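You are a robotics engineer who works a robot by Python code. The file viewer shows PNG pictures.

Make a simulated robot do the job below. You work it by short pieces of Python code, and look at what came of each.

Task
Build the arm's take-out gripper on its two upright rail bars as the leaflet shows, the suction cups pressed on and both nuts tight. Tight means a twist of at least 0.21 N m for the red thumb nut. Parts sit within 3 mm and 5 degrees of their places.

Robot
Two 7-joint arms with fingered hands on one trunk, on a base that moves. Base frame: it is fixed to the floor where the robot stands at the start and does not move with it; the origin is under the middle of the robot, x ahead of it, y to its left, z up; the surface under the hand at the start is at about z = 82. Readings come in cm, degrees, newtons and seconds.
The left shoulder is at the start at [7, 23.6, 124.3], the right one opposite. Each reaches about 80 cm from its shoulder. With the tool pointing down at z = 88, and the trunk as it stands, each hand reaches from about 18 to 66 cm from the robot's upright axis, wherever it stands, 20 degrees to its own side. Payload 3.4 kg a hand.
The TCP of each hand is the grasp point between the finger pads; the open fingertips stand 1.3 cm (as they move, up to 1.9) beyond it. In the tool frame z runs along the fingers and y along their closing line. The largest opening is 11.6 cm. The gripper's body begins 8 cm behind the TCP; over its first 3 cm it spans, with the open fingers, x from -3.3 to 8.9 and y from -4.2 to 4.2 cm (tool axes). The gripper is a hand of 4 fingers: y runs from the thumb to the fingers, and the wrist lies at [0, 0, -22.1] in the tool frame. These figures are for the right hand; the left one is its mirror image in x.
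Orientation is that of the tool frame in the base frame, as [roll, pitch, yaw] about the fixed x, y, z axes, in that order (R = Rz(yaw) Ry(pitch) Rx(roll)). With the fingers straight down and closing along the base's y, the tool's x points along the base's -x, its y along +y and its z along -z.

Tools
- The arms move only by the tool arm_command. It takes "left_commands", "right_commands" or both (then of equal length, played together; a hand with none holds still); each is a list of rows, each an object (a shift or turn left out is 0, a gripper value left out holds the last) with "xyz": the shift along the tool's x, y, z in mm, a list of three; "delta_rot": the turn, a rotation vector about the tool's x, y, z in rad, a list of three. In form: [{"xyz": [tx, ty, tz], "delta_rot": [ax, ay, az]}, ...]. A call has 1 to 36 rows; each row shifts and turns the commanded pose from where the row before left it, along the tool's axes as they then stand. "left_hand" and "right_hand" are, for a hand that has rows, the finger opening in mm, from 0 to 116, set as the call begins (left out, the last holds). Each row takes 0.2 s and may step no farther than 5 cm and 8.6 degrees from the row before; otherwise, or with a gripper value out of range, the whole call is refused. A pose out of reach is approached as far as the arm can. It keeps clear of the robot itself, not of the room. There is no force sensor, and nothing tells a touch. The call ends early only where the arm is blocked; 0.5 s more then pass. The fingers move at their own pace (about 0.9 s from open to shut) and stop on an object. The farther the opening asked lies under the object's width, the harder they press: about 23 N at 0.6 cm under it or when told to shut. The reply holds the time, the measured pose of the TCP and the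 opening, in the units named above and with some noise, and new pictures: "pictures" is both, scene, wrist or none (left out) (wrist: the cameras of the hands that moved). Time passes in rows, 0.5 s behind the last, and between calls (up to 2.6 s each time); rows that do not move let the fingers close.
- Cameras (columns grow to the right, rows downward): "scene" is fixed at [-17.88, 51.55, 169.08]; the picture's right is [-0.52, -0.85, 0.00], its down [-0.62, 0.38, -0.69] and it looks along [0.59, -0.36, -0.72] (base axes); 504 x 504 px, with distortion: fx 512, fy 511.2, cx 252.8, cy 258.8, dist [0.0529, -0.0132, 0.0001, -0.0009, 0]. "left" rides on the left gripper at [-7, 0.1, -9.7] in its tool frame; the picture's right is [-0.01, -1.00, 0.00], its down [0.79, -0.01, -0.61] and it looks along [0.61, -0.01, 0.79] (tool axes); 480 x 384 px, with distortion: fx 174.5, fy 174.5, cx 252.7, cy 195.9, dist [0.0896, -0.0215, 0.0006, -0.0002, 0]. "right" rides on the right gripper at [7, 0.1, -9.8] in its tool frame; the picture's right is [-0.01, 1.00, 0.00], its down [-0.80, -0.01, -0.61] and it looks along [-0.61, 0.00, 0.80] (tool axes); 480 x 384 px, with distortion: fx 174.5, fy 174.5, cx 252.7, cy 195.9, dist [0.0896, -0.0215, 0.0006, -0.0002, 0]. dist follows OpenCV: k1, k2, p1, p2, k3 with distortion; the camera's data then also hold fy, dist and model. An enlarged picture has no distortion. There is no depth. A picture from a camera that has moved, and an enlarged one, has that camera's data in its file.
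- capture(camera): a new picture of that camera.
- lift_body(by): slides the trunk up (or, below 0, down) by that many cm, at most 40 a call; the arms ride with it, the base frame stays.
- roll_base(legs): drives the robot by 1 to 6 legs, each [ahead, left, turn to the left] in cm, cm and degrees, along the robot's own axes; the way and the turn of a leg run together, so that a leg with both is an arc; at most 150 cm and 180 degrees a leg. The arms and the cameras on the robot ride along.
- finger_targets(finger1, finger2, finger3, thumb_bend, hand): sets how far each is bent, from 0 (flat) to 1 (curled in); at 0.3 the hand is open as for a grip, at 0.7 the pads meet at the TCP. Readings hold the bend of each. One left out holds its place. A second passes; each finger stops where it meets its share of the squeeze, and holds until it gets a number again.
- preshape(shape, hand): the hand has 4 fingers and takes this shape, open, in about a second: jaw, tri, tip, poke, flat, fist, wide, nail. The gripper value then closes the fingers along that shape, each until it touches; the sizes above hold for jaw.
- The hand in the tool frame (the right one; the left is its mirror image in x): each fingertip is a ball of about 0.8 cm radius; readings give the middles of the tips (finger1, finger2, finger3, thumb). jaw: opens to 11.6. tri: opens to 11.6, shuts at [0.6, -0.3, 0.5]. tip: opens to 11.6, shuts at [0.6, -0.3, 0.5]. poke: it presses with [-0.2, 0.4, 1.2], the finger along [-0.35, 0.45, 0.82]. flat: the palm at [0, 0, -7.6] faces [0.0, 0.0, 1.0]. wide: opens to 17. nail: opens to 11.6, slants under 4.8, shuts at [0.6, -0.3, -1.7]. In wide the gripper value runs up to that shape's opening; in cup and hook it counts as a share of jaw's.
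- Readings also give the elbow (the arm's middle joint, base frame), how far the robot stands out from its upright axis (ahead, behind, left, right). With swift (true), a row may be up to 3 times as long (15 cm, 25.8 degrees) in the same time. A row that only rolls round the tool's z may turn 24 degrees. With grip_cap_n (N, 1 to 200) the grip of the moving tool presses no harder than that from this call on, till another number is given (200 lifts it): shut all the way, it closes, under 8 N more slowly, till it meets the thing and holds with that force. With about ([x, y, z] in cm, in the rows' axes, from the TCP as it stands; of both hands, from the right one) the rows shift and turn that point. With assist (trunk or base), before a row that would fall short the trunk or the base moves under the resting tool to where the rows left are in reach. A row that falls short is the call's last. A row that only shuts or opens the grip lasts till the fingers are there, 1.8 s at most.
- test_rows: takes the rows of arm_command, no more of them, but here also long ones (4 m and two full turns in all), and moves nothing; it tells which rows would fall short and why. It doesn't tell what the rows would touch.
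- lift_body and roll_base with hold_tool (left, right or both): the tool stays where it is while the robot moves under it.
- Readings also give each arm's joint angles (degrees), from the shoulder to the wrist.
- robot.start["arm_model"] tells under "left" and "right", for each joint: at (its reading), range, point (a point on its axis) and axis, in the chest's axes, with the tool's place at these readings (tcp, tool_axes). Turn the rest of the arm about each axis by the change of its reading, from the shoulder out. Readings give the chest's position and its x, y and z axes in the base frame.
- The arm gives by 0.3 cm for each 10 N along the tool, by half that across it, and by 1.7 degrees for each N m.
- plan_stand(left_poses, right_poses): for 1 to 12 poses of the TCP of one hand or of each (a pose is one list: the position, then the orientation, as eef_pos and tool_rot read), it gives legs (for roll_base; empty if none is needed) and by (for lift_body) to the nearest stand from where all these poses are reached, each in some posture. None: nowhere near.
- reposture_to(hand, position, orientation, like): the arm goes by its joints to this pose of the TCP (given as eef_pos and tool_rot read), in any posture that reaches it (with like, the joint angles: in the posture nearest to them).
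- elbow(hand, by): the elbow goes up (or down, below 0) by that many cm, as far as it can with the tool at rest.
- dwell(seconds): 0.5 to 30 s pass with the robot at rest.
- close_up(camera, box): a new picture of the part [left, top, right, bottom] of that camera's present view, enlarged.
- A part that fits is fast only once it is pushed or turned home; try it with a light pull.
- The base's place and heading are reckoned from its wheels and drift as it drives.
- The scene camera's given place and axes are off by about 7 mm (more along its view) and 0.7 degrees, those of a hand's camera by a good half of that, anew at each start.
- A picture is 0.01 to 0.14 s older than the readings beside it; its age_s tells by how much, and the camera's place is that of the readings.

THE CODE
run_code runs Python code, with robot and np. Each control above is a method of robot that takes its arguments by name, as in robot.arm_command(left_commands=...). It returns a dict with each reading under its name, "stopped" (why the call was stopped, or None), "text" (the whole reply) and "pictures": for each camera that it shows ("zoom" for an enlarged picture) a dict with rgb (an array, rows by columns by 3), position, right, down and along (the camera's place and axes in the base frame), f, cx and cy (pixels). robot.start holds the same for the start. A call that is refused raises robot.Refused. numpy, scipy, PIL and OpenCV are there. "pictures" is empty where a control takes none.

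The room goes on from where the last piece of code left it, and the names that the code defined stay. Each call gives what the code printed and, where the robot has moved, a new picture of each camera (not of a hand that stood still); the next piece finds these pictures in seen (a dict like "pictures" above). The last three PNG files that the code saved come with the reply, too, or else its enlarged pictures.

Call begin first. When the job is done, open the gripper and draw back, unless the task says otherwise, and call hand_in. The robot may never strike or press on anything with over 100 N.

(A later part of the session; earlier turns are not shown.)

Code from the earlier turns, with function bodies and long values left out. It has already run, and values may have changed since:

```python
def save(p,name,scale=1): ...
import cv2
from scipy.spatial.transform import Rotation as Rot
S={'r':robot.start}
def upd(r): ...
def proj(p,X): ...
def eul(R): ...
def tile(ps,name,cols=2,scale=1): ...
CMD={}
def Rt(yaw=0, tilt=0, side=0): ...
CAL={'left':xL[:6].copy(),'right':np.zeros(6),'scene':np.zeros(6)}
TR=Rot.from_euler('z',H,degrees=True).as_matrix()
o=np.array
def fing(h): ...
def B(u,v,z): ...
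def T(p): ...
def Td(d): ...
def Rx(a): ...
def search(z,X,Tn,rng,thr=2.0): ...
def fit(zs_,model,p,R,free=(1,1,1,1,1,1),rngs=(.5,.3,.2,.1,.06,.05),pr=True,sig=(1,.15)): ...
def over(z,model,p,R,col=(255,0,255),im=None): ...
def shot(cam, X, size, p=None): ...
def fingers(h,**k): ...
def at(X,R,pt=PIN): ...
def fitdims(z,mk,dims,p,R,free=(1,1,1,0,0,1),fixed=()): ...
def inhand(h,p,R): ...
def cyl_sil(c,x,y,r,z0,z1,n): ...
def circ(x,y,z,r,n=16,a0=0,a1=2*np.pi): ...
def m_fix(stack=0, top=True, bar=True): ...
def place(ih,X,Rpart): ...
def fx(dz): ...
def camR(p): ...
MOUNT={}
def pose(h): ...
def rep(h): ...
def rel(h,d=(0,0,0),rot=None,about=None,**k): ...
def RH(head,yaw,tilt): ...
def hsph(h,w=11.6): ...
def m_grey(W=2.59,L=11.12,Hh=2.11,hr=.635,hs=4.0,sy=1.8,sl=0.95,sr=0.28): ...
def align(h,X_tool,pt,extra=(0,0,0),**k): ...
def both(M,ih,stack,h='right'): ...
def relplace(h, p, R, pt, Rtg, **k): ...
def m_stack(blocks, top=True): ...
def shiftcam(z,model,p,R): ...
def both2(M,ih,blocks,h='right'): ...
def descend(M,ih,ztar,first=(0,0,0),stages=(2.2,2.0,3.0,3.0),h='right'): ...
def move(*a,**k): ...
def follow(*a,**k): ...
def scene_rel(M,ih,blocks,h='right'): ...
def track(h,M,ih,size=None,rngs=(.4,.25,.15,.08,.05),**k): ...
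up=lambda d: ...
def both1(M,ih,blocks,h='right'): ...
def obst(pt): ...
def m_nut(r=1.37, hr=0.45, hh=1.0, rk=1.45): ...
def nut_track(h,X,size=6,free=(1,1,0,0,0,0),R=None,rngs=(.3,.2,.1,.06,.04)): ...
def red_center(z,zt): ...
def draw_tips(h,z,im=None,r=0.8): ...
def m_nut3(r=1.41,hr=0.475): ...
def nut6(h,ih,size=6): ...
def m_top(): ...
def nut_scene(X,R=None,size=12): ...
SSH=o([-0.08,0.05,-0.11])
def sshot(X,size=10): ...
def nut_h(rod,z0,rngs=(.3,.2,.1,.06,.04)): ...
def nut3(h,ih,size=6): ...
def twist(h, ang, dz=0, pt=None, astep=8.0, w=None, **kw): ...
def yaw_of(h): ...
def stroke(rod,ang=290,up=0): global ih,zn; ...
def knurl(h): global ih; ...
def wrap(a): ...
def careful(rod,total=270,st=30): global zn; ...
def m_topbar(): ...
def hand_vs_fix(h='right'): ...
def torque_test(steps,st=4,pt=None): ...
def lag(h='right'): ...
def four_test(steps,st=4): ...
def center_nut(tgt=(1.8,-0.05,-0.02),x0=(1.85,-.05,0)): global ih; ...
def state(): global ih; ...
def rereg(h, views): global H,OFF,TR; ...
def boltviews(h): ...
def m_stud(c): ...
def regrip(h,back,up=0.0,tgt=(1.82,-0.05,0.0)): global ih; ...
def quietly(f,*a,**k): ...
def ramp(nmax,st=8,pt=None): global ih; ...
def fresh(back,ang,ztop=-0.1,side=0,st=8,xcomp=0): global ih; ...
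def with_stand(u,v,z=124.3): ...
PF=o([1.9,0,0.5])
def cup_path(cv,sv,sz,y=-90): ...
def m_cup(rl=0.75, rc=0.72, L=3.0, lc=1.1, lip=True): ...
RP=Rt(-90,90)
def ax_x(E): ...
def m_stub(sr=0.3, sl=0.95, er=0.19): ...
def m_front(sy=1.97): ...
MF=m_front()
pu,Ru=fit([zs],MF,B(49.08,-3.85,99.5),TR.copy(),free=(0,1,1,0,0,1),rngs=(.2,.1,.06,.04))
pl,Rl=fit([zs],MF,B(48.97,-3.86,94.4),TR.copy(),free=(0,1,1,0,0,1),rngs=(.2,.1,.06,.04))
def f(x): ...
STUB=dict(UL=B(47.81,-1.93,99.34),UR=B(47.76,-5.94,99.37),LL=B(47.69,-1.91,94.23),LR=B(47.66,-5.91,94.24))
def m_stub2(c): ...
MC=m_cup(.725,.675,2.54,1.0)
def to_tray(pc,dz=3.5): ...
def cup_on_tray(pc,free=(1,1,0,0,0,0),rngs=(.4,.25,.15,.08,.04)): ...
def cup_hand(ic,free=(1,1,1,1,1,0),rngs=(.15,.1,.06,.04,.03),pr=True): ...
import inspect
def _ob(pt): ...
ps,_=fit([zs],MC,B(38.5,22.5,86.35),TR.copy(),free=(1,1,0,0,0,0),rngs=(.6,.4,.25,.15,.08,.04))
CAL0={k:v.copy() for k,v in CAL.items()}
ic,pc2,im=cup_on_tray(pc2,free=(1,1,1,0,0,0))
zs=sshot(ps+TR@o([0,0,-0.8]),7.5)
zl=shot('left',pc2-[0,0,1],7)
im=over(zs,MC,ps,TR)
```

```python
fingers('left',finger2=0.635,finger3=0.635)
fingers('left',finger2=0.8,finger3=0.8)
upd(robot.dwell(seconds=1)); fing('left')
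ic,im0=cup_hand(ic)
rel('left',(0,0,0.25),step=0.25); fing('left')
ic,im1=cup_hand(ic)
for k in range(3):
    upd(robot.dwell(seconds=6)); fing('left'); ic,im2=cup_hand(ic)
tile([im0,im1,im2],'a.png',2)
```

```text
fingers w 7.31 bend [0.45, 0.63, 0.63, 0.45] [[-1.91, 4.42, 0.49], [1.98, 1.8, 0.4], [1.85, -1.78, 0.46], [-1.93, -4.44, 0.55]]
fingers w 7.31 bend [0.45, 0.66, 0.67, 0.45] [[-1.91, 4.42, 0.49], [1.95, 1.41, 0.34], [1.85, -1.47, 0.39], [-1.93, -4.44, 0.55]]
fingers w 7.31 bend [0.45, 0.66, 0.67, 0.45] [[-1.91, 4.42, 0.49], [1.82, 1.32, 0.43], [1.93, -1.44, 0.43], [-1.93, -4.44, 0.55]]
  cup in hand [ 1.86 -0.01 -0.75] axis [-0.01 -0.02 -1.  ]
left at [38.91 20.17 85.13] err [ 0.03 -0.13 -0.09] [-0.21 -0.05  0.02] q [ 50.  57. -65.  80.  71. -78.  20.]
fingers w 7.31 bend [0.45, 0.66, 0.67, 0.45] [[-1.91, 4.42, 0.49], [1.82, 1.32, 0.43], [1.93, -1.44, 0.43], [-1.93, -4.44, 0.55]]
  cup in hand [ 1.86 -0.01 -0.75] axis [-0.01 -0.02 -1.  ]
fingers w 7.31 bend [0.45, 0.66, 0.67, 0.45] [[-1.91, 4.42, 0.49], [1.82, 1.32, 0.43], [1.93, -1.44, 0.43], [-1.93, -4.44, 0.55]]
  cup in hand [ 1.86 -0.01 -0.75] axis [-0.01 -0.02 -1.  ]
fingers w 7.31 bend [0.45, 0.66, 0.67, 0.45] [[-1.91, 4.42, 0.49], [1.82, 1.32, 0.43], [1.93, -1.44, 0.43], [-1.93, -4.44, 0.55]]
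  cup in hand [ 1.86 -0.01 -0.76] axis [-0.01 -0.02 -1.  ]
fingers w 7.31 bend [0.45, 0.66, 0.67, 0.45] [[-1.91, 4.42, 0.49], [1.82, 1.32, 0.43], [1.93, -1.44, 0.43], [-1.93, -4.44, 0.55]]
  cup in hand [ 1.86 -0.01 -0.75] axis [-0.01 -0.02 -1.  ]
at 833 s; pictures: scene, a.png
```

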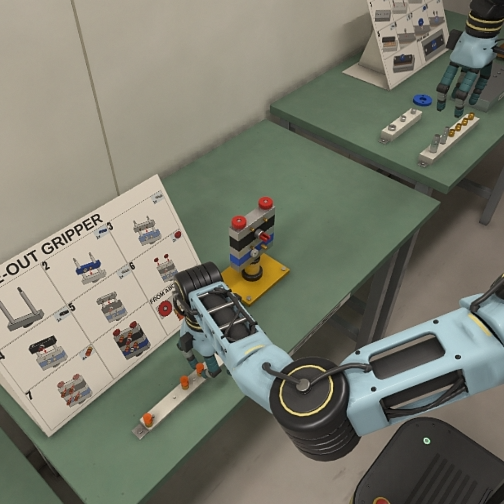

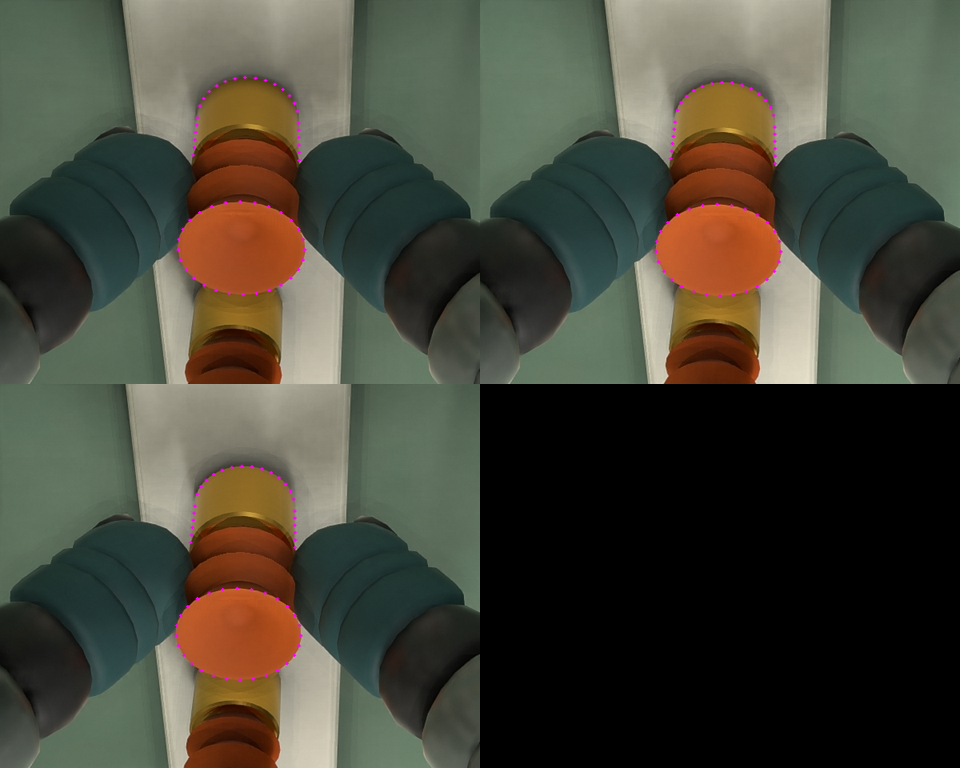

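```python
def chk(tol=0.12):
    global ic
    old=ic; ic,im=cup_hand(ic)
    if np.linalg.norm(ic[0]-old[0])>tol or np.degrees(np.arccos(np.clip(ic[1][:,2]@old[1][:,2],-1,1)))>4:
        save(im,'a.png',2); raise RuntimeError('cup moved in hand')
    return im
rel('left',(0,0,1.2),step=0.3); chk()
upd(robot.dwell(seconds=5)); chk()
rel('left',(0,0,3),step=0.8); chk()
for P_ in [at(B(39,18,94),Rt(-90,0),PF),at(B(38.7,17,96),Rt(-90,10),PF),at(B(38.5,13,97),Rt(-90,35),PF),at(B(38.5,6,97),Rt(-90,70),PF),at(B(39,-2,97),RP,PF)]:
    follow('left',[P_],step=1.2,astep=3); im=chk()
fing('left')
save(im,'a.png',1)
```

```text
left at [38.94 20.15 86.26] err [ 0.06 -0.16 -0.16] [-0.08 -0.14  0.05] q [ 51.  58. -64.  82.  72. -79.  21.]
  cup in hand [ 1.86 -0.01 -0.76] axis [-0.01 -0.02 -1.  ]
  cup in hand [ 1.86 -0.01 -0.76] axis [-0.01 -0.02 -1.  ]
left at [38.89 20.21 89.39] err [ 0.01 -0.1  -0.02] [ 0.01 -0.22 -0.11] q [ 53.  60. -62.  85.  73. -83.  22.]
  cup in hand [ 1.86 -0.01 -0.75] axis [-0.01 -0.02 -1.  ]
left at [39.05 15.99 94.46] err [ 0.05 -0.11 -0.04] [-0.04 -0.17  0.03] q [ 59.  59. -63.  92.  74. -90.  29.]
  cup in hand [ 1.86 -0.01 -0.75] axis [-0.01 -0.01 -1.  ]
left at [38.63 14.84 96.52] err [ 0.02 -0.26  0.03] [-0.29 -0.16  0.05] q [ 56.  66. -61. 105.  71. -83.  36.]
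  cup in hand [ 1.86 -0.01 -0.75] axis [-0.01 -0.01 -1.  ]
left at [38.34 10.98 97.22] err [ 0.12 -0.12 -0.19] [ 0.04  0.1  -0.18] q [ 46.  76. -62. 127.  44. -64.  58.]
  cup in hand [ 1.86 -0.01 -0.75] axis [-0.01 -0.02 -1.  ]
left at [38.22  4.14 97.05] err [ 0.19  0.04 -0.12] [-0.48 -0.22  0.06] q [ 30.  66. -72. 132. -27. -64.  95.]
  cup in hand [ 1.87 -0.01 -0.74] axis [-0.01 -0.01 -1.  ]
left at [38.89 -3.94 96.97] err [ 0.39 -0.04 -0.03] [-0.01  0.01  0.24] q [ 26.  44. -79. 116. -60. -73. 102.]
  cup in hand [ 1.87 -0.01 -0.74] axis [-0.01 -0.01 -1.  ]
fingers w 7.31 bend [0.45, 0.67, 0.67, 0.45] [[-1.91, 4.42, 0.49], [1.82, 1.32, 0.43], [1.93, -1.44, 0.43], [-1.93, -4.44, 0.55]]
at 850 s; pictures: scene, left, a.png
```

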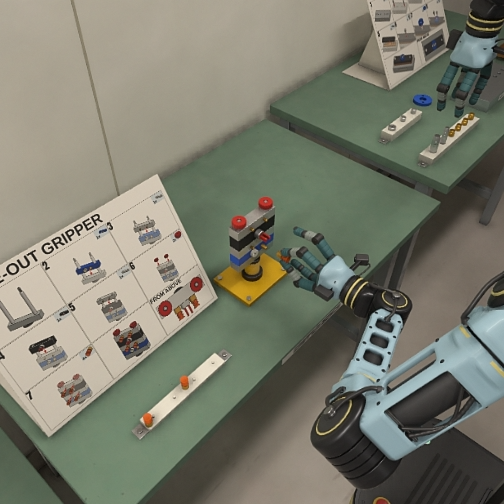

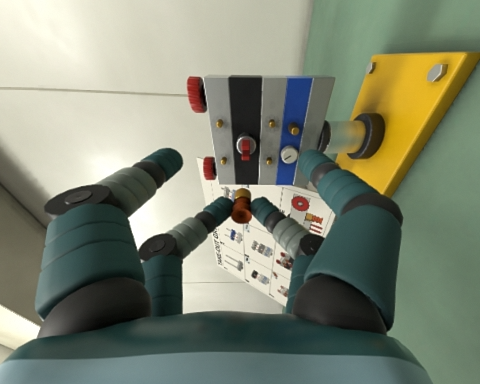

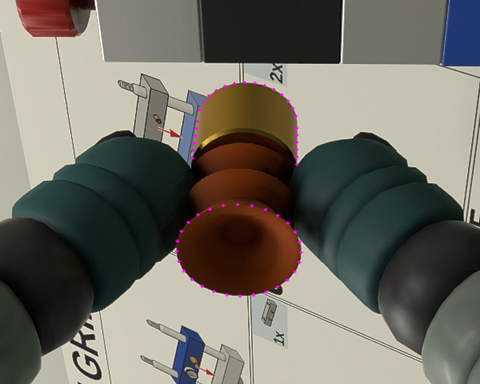

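```python
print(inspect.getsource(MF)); print(T(pu),eul(TR.T@Ru),T(pl),eul(TR.T@Rl))
RC=TR@Rot.from_euler('y',-90,degrees=True).as_matrix()   # cup z -> -u
print(Td(RC[:,2]))
X=STUB['UR']+TR@o([-0.9-1.8-2.54,0,0])
follow('left',[at(B(40,-5.9,99.3),RP,PF),(X-RP@ic[0],RP)],step=1.2)
chk()
zl=shot('left',STUB['UR']+TR@o([-1.5,0,0]),11); zs=sshot(STUB['UR']+TR@o([-2,0,0]),8)
ph,Rh=pose('left')
a=over(zl,MF,pu,Ru); a=over(zl,MC,ph+Rh@ic[0],Rh@ic[1],im=a)
b=over(zs,m_stub2,STUB['UR'],TR); b=over(zs,MC,ph+Rh@ic[0],Rh@ic[1],im=b)
save(a,'a.png',2); save(b,'b.png',2)
```

```text
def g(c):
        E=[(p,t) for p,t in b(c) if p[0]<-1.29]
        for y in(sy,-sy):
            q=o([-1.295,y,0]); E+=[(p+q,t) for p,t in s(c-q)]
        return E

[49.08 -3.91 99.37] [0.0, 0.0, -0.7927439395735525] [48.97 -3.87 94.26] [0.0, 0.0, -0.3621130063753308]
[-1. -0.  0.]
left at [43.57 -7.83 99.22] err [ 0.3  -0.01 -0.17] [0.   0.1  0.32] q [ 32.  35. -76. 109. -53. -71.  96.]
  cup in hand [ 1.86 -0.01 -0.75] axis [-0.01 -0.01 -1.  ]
at 853 s; pictures: scene, left, a.png, b.png
```

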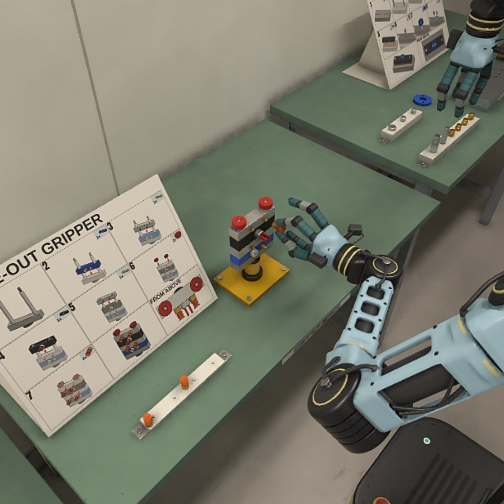

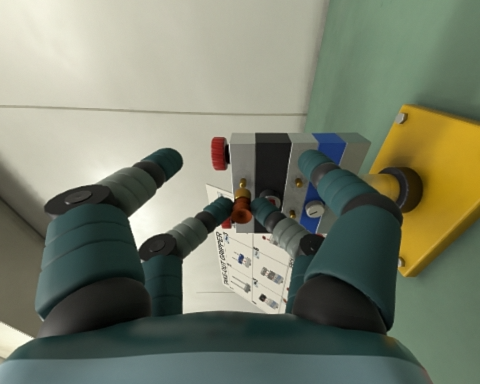

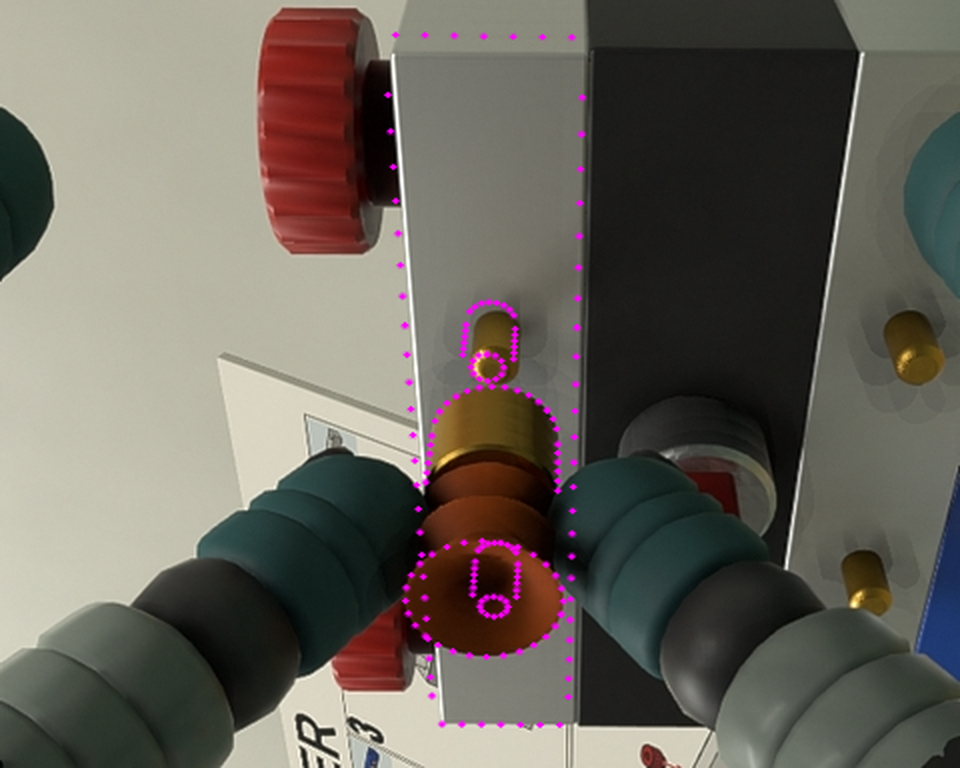

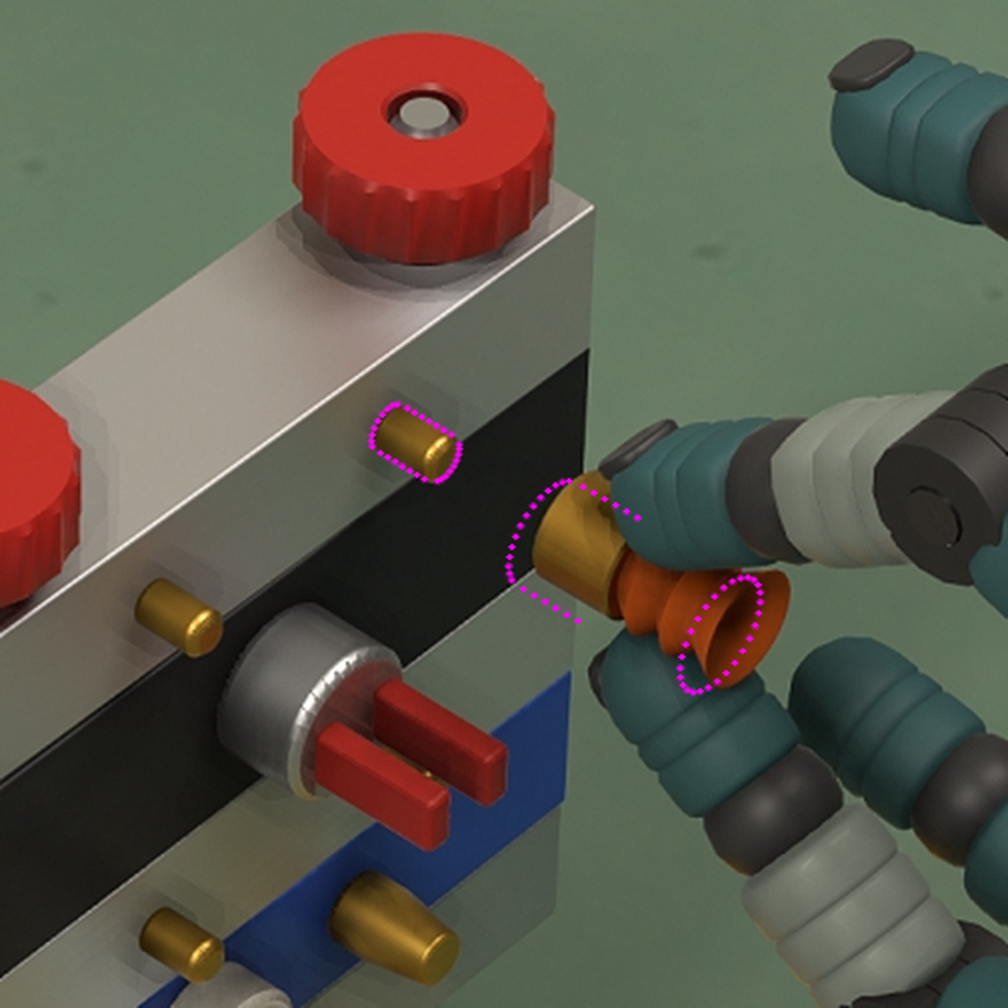

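```python
def MC2(c):
    a=np.arctan2(c[1],c[0]); L=2.54
    return circ(0,0,0,0.725,24)+cyl_sil(c,0,0,0.675,-L+0.1,-L+0.9,6)+circ(0,0,-L,0.675,14,a-1.3,a+1.5)
REG={}
def gap(name,guess=None,use_stub=False,pr=True,rngs=(.3,.2,.12,.07,.04),scene=True):
    st=STUB[name]; pb,Rb=(pu,Ru) if name[0]=='U' else (pl,Rl)
    ph,Rh=pose('left'); p=ph+Rh@ic[0];R=Rh@ic[1]
    zl=shot('left',st+TR@o([-1.2,0,0]),12); zl0=zl
    if use_stub:
        zl=quietly(shiftcam,zl,MF,pb,Rb); zl=quietly(shiftcam,zl,m_stub2,st,TR)
        REG[name]=fit([zl],MF,pb,Rb,free=(1,1,1,0,0,0),rngs=(.15,.1,.06,.04),pr=False,sig=(.1,.1))[0]
    else: zl=quietly(shiftcam,zl,MF,REG[name],Rb)
    p=p+zl['position']-zl0['position']; p_left=p.copy()
    zc_=shot('left',ph+Rh@ic[0]-R[:,2],6); 
    # close view of the cup, moved by the same registration
    ph2,Rh2=pose('left'); zc_['position']=zc_['position']+zl['position']-zl0['position']
    zs=sshot(st+TR@o([-1.8,0,0]),7.5)
    if guess is not None: p=guess
    p,R=fit([zl,zs] if scene else [zl],MC2,p,R,free=(1,1,1,0,1,1),rngs=rngs,pr=False)
    e=p-R[:,2]*2.54; d=Td(e-st); ax=-Td(R[:,2])
    if pr: print(name,'collar end from root (u,v,z)',d.round(2),'axis yaw %.1f pitch-up %.1f'%(np.degrees(ax[1]),np.degrees(ax[2])),'| hand cam only',Td(p_left-Rh@ic[1][:,2]*2.54-st).round(2))
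    a=over(zl,MC2,p,R,im=over(zl,m_stub2,st,TR,col=(0,255,255),im=over(zl,MF,REG[name],Rb,col=(0,255,0)))); b=over(zs,MC2,p,R,im=over(zs,m_stub2,st,TR,col=(0,255,255)))
    return d,ax,p,R,(a,b)
d,ax,p_,R_,ims=gap('UR',use_stub=True,rngs=(.5,.3,.2,.12,.07,.04))
d,ax,p_,R_,ims=gap('UR',guess=p_)
save(ims[0],'a.png',2); save(ims[1],'b.png',2)
```

```text
UR collar end from root (u,v,z) [-2.54 -0.24 -0.08] axis yaw 2.4 pitch-up 0.3 | hand cam only [-2.33 -0.12 -0.07]
UR collar end from root (u,v,z) [-2.54 -0.24 -0.08] axis yaw 2.5 pitch-up 0.3 | hand cam only [-2.33 -0.12 -0.07]
at 853 s; pictures: a.png, b.png
```

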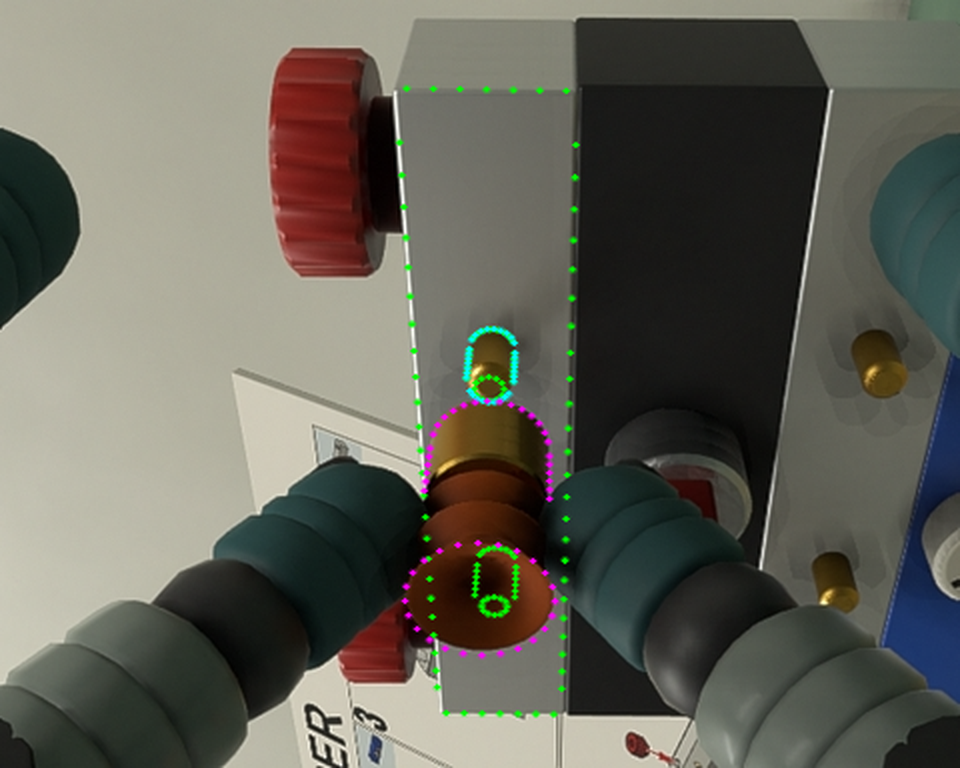

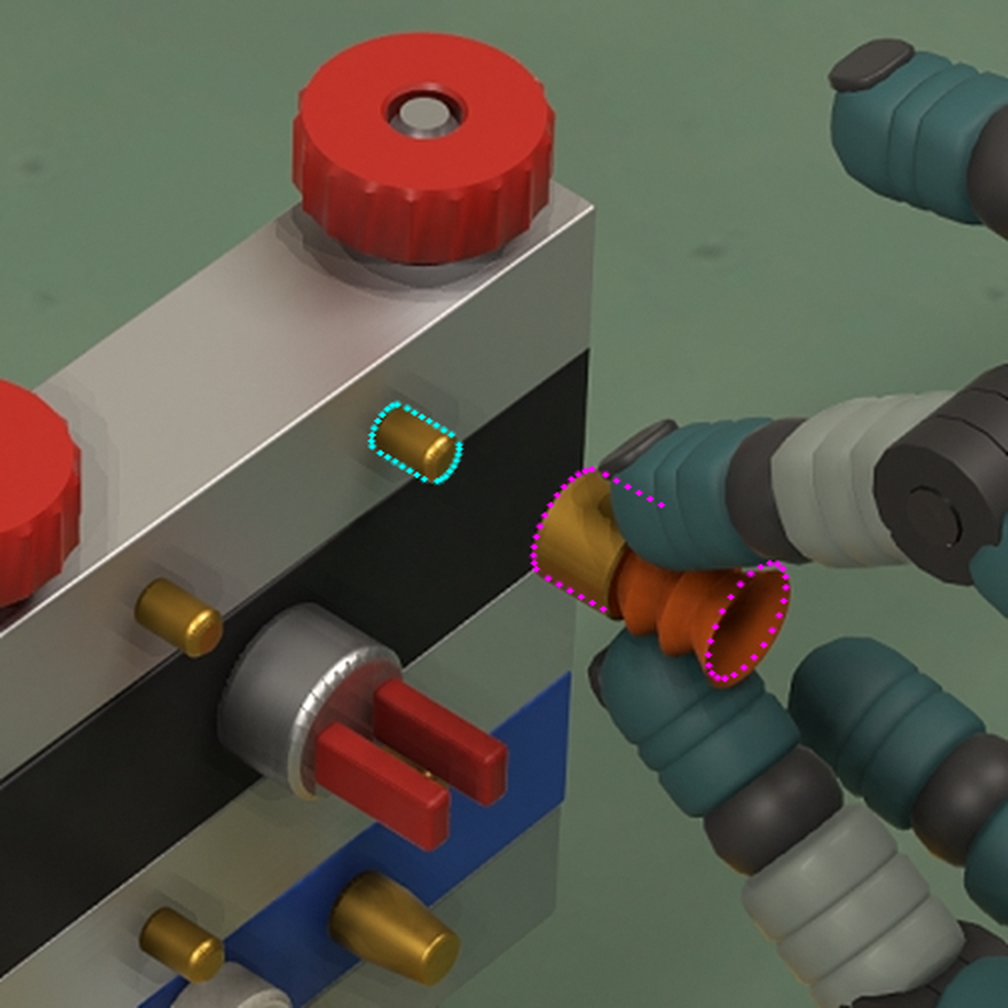

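```python
def reg3(z,model,p,R,rngs=(.4,.25,.15,.08,.05)):
    p2,_=fit([z],model,p,R,free=(1,1,1,0,0,0),rngs=rngs,pr=False,sig=(1,.1))
    z=dict(z); z['position']=z['position']+p-p2; return z
SC_OFF=[np.zeros(3)]
def gap(name,use_stub=False,pr=True,rngs=(.2,.12,.07,.04),scene=True,rot=0):
    st=STUB[name]; pb,Rb=(pu,Ru) if name[0]=='U' else (pl,Rl)
    ph,Rh=pose('left'); p=ph+Rh@ic[0];R=Rh@ic[1]
    zl=shot('left',st+TR@o([-1.2,0,0]),12); zl0=zl
    if use_stub:
        zl=reg3(zl,MF,pb,Rb); zl=quietly(shiftcam,zl,m_stub2,st,TR)
        REG[name]=fit([zl],MF,pb,Rb,free=(1,1,1,0,0,0),rngs=(.15,.1,.06,.04),pr=False,sig=(1,.1))[0]
    else: zl=reg3(zl,MF,REG[name],Rb)
    p=p+zl['position']-zl0['position']; p_left=p.copy()
    zs=sshot(st+TR@o([-1.8,0,0]),7.5)
    p,R=fit([zl,zs] if scene else [zl],MC2,p,R,free=(1,1,1,0,rot,rot),rngs=rngs,pr=False)
    e=p-R[:,2]*2.54; d=Td(e-st); ax=-Td(R[:,2])
    if pr: print(name,'collar end from root (u,v,z)',d.round(2),'axis yaw %.1f pitch-up %.1f'%(np.degrees(ax[1]),np.degrees(ax[2])),'| hand cam only',Td(p_left-Rh@ic[1][:,2]*2.54-st).round(2),'reg',Td(zl['position']-zl0['position']).round(2))
    a=over(zl,MC2,p,R,im=over(zl,m_stub2,st,TR,col=(0,255,255),im=over(zl,MF,REG[name],Rb,col=(0,255,0)))); b=over(zs,MC2,p,R,im=over(zs,m_stub2,st,TR,col=(0,255,255)))
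    return d,ax,p,R,(a,b)
d,ax,p_,R_,ims=gap('UR',use_stub=True,rngs=(.3,.2,.12,.07,.04))
gap('UR',rot=1); 
rel('left',(0.3,-d[1],-d[2]),step=0.5)
d,ax,p_,R_,ims=gap('UR')
save(ims[0],'a.png',2); save(ims[1],'b.png',2)
```

```text
UR collar end from root (u,v,z) [-2.56 -0.25 -0.08] axis yaw 1.2 pitch-up 0.2 | hand cam only [-2.62 -0.3  -0.09] reg [-0.2  -0.33  0.07]
UR collar end from root (u,v,z) [-2.55 -0.23 -0.09] axis yaw 1.6 pitch-up -0.1 | hand cam only [-2.62 -0.3  -0.09] reg [-0.2  -0.33  0.07]
left at [43.79 -7.62 99.36] err [ 0.23 -0.06 -0.1 ] [0.05 0.17 0.22] q [ 32.  35. -76. 109. -53. -70.  96.]
UR collar end from root (u,v,z) [-2.25  0.02 -0.09] axis yaw 1.1 pitch-up 0.2 | hand cam only [-2.35 -0.08 -0.09] reg [-0.15 -0.3  -0.08]
at 854 s; pictures: scene, left, a.png, b.png
```

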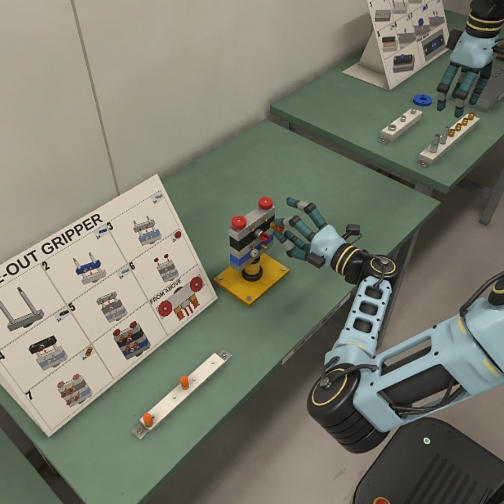

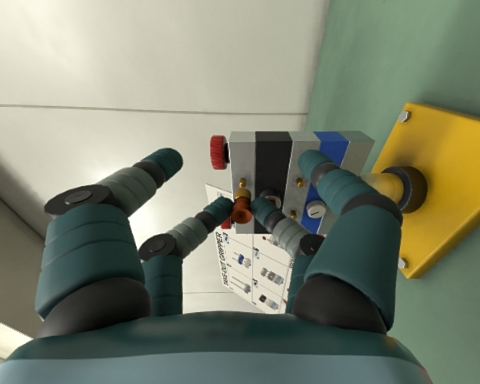

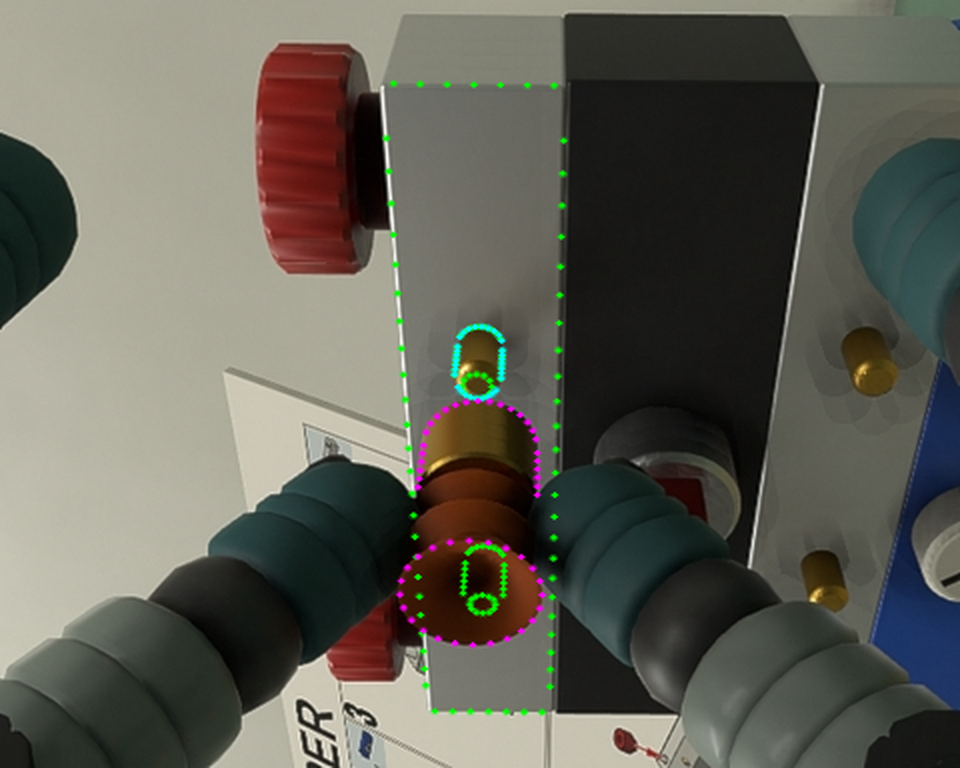

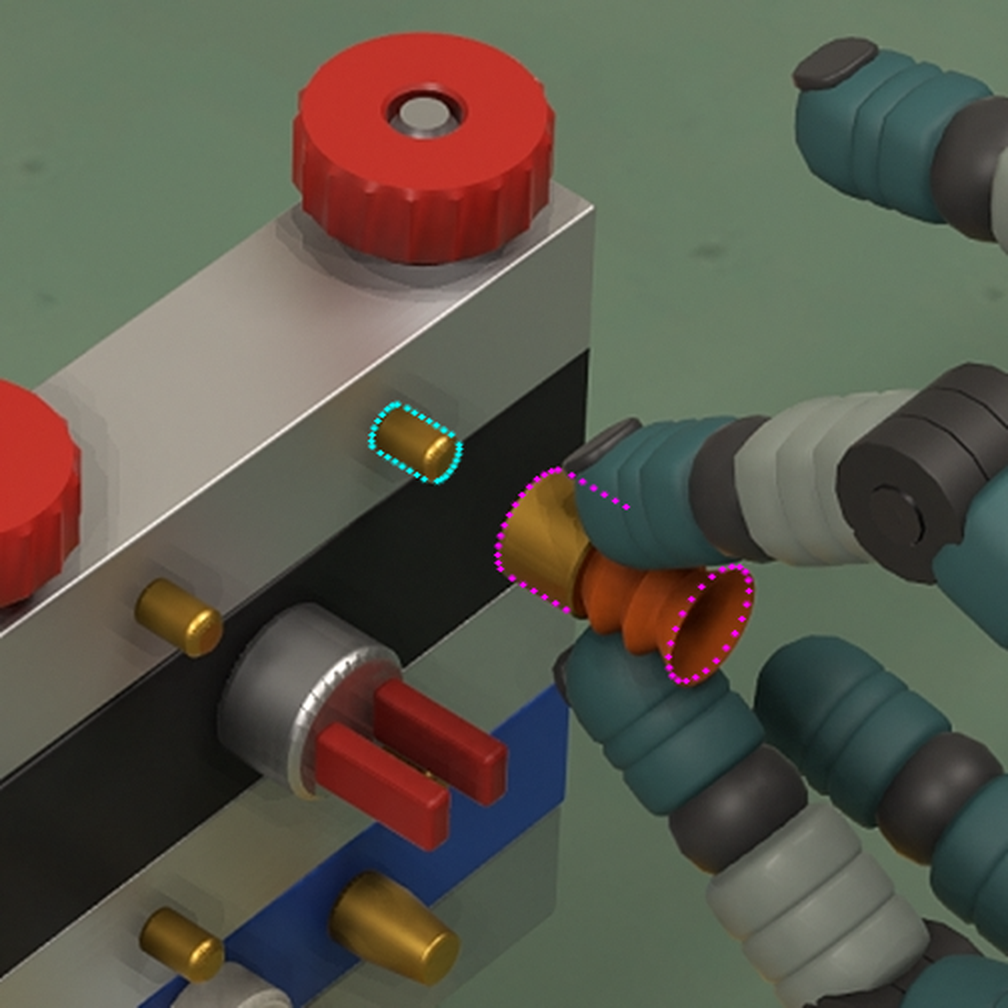

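```python
def cend(): return ic[0]-ic[1][:,2]*2.54
rel('left',(0.6,-d[1],-d[2]),rot=(0,0,-1.7),about=cend(),step=0.4)
d,ax,p_,R_,ims=gap('UR')
rel('left',(-1.15-d[0],-d[1],-d[2]),step=0.3)
d,ax,p_,R_,ims=gap('UR')
if max(abs(d[1]),abs(d[2]))>0.03:
    rel('left',(0,-d[1],-d[2]),step=0.3); d,ax,p_,R_,ims=gap('UR')
save(ims[0],'a.png',2); save(ims[1],'b.png',2)
```

```text
left at [44.21 -7.62 99.37] err [ 0.1  -0.09 -0.19] [-0.3  -0.07  0.05] q [ 32.  37. -76. 109. -53. -68.  97.]
UR collar end from root (u,v,z) [-1.79  0.09  0.01] axis yaw -0.8 pitch-up 0.4 | hand cam only [-1.92 -0.02  0.01] reg [-0.21 -0.18  0.02]
left at [44.88 -7.71 99.34] err [ 0.13 -0.1  -0.21] [-0.21 -0.16 -0.03] q [ 33.  36. -75. 108. -52. -67.  98.]
UR collar end from root (u,v,z) [-1.13 -0.04  0.03] axis yaw -0.9 pitch-up 0.5 | hand cam only [-1.26 -0.14  0.03] reg [-0.22 -0.22  0.06]
left at [44.89 -7.72 99.33] err [ 0.14 -0.14 -0.19] [-0.2  -0.14 -0.04] q [ 33.  36. -75. 108. -52. -67.  98.]
UR collar end from root (u,v,z) [-1.06 -0.06  0.02] axis yaw -0.9 pitch-up 0.5 | hand cam only [-1.19 -0.17  0.02] reg [-0.16 -0.23  0.05]
at 856 s; pictures: scene, left, a.png, b.png
```

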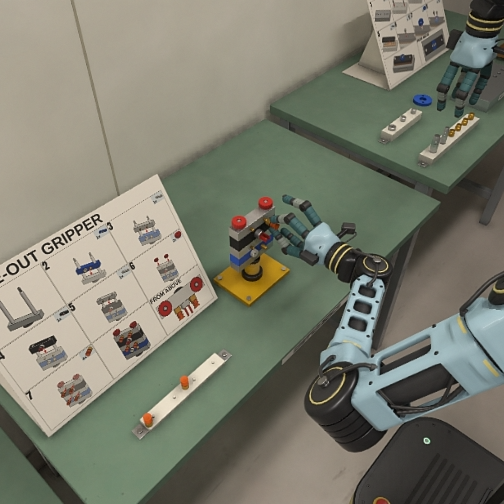

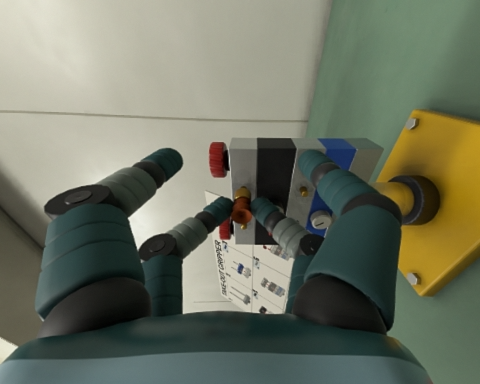

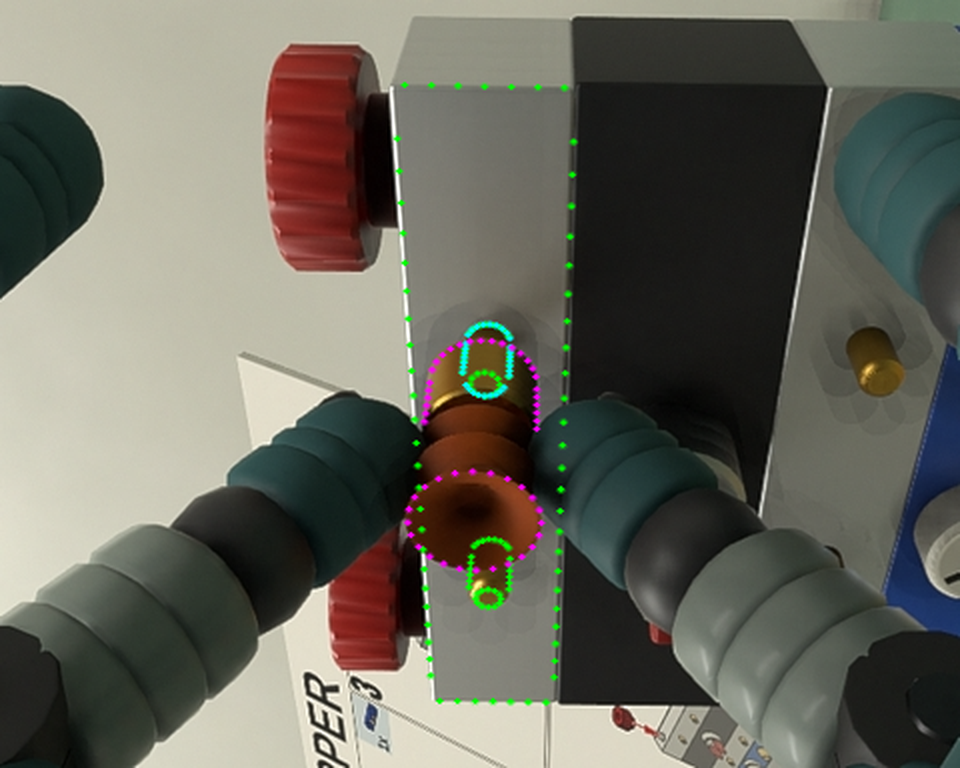

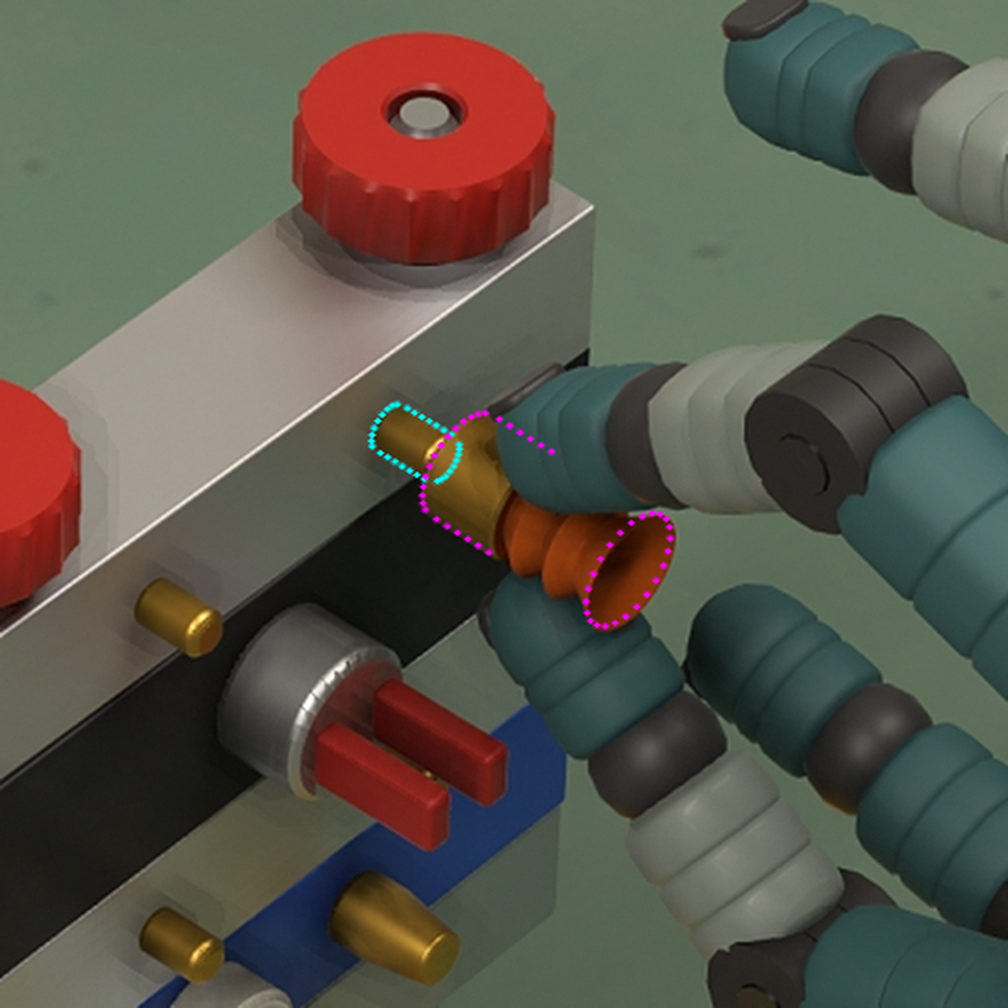

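```python
rel('left',(0,0.07,0),step=0.3); d,ax,p_,R_,ims=gap('UR')
rel('left',(0.2,-0.7*d[1],-0.7*d[2]),step=0.1); im=chk(0.2); d,ax,p_,R_,ims=gap('UR')
for k in range(2):
    rel('left',(0.2,0,0),step=0.1); im=chk(0.2); d,ax,p_,R_,ims=gap('UR')
save(ims[0],'a.png',2); save(ims[1],'b.png',2)
```

```text
left at [44.92 -7.7  99.29] err [ 0.17 -0.2  -0.23] [-0.2  -0.14 -0.04] q [ 33.  36. -75. 108. -52. -67.  98.]
UR collar end from root (u,v,z) [-1.06 -0.06  0.01] axis yaw -0.9 pitch-up 0.5 | hand cam only [-1.18 -0.17  0.01] reg [-0.18 -0.25  0.08]
left at [45.15 -7.27 99.43] err [ 0.2   0.19 -0.09] [-0.16 -0.12  0.01] q [ 33.  36. -75. 108. -52. -66.  98.]
  cup in hand [ 1.83 -0.02 -0.79] axis [-0.01 -0.01 -1.  ]
UR collar end from root (u,v,z) [-0.81  0.13 -0.01] axis yaw -1.0 pitch-up 0.4 | hand cam only [-0.97 -0.01 -0.01] reg [-0.16 -0.49 -0.07]
left at [45.42 -7.44 99.46] err [ 0.27  0.02 -0.05] [-0.21 -0.09  0.01] q [ 33.  36. -75. 107. -52. -66.  98.]
  cup in hand [ 1.69 -0.02 -0.93] axis [-0.01 -0.   -1.  ]
UR collar end from root (u,v,z) [-0.87 -0.14  0.04] axis yaw -1.1 pitch-up 0.2 | hand cam only [-0.9  -0.16  0.03] reg [-0.22 -0.32 -0.04]
left at [45.64 -7.51 99.5 ] err [ 0.29 -0.05 -0.01] [-0.37 -0.05  0.05] q [ 33.  36. -75. 107. -52. -66.  98.]
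  cup in hand [ 1.81 -0.02 -0.82] axis [-0.01 -0.01 -1.  ]
UR collar end from root (u,v,z) [-0.13  0.3   0.06] axis yaw -1.3 pitch-up 0.4 | hand cam only [-0.18  0.26  0.06] reg [ 0.16  0.06 -0.06]
at 859 s; pictures: scene, left, a.png, b.png
```

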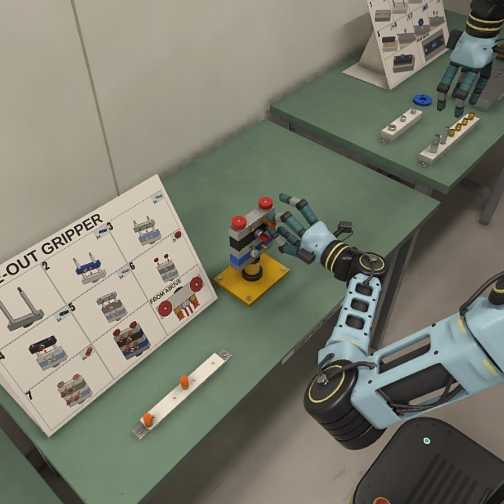

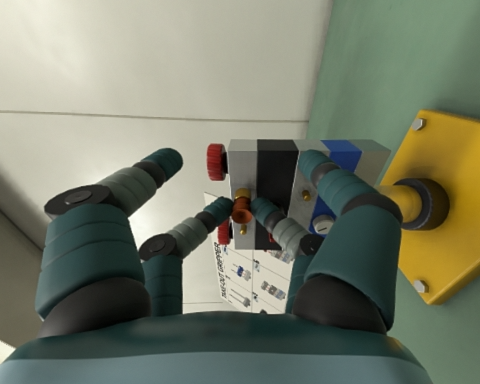

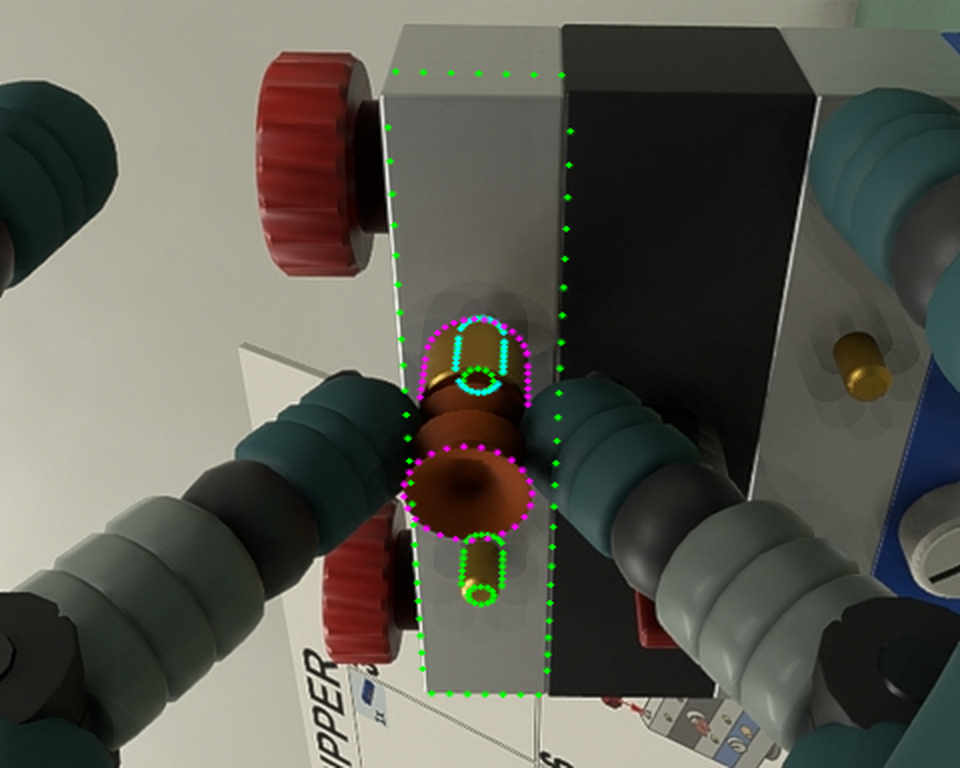

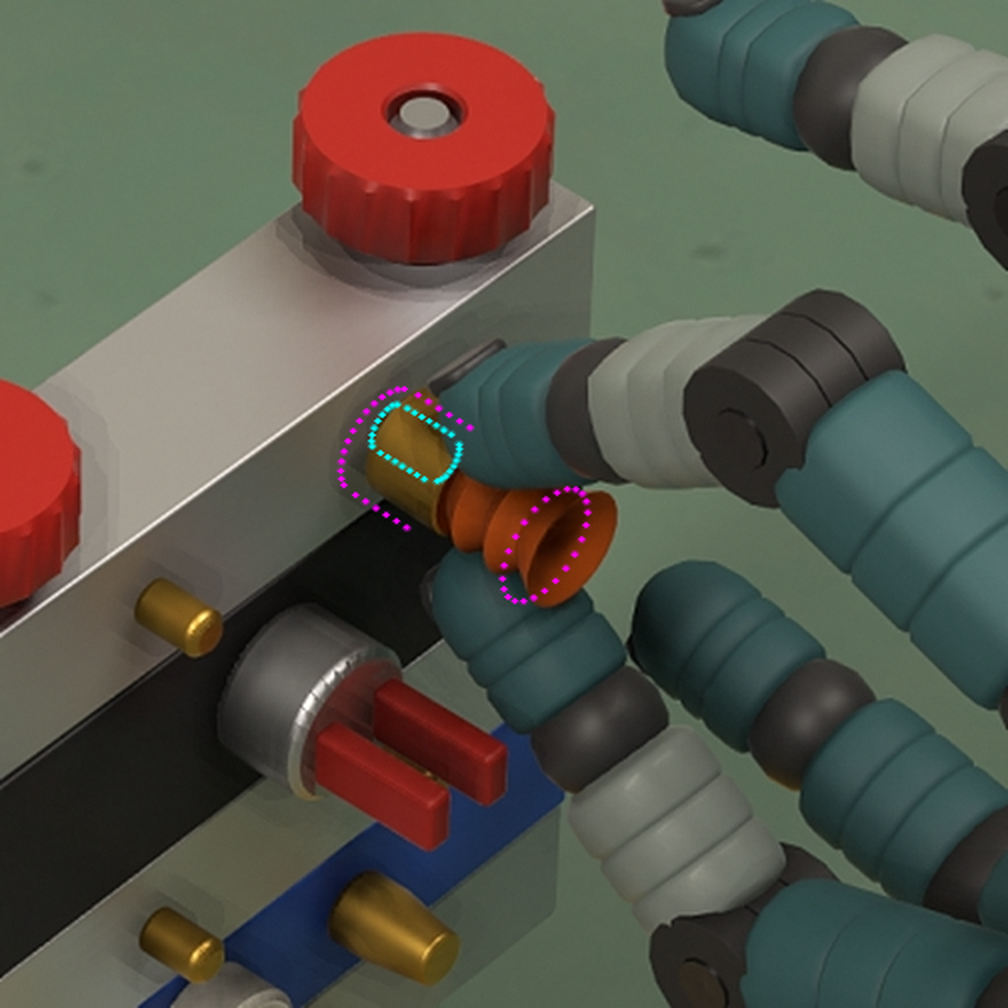

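```python
def depth(name,g=None,pr=True):
    st=STUB[name]; zs=sshot(st+TR@o([-1.3,0,0]),7.5); best=None
    for g0 in ([g] if g is not None else (0,-.25,-.5,-.75,-1)):
        p,R=fit([zs],MC2,st+TR@o([g0-2.54,0,0]),RC,free=(1,1,0,0,0,0),rngs=(.12,.08,.05,.04),pr=False)
        E=MC2(R.T@(zs['position']-p)); X=o([e[0] for e in E])@R.T+p; Tn=o([e[1] for e in E])@R.T
        q,n,ok=search(zs,X,Tn,2.5,thr=4); sc=(ok&(np.linalg.norm(q-proj(zs,X),axis=1)<1.3)).sum()
        if best is None or sc>best[0]: best=(sc,p,R)
    sc,p,R=best; d=Td(p-st)+[2.54,0,0]
    if pr: print(name,'scene: collar end',d.round(2),'inliers',sc)
    return d,over(zs,MC2,p,R)
d,im=depth('UR')
ims=[im]
for k in range(3):
    rel('left',(0.2,0,0),step=0.1); chk(0.3); d,im=depth('UR'); ims.append(im)
fing('left')
tile(ims,'a.png',2)
```

```text
UR scene: collar end [-0.31  0.07  0.  ] inliers 26
left at [45.88 -7.49 99.43] err [ 0.34 -0.03 -0.08] [-0.33 -0.21 -0.05] q [ 34.  36. -75. 106. -52. -66.  98.]
  cup in hand [ 1.67 -0.03 -0.96] axis [-0.    0.01 -1.  ]
UR scene: collar end [-0.15 -0.01  0.  ] inliers 23
left at [45.97 -7.52 99.46] err [ 0.22 -0.05 -0.05] [-0.23 -0.2   0.08] q [ 34.  35. -74. 106. -52. -66.  98.]
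  cup in hand [ 1.79 -0.02 -0.88] axis [ 0. -0. -1.]
UR scene: collar end [-0.06  0.05  0.  ] inliers 21
left at [45.99 -7.58 99.37] err [ 0.05 -0.11 -0.15] [-0.28 -0.11 -0.04] q [ 34.  35. -74. 106. -51. -66.  98.]
  cup in hand [ 1.85 -0.02 -0.83] axis [ 0.    0.01 -1.  ]
UR scene: collar end [-0.03  0.03  0.  ] inliers 26
fingers w 7.31 bend [0.45, 0.67, 0.67, 0.45] [[-1.91, 4.42, 0.49], [1.88, 1.25, 0.29], [1.93, -1.44, 0.43], [-1.93, -4.44, 0.55]]
at 861 s; pictures: scene, left, a.png
```

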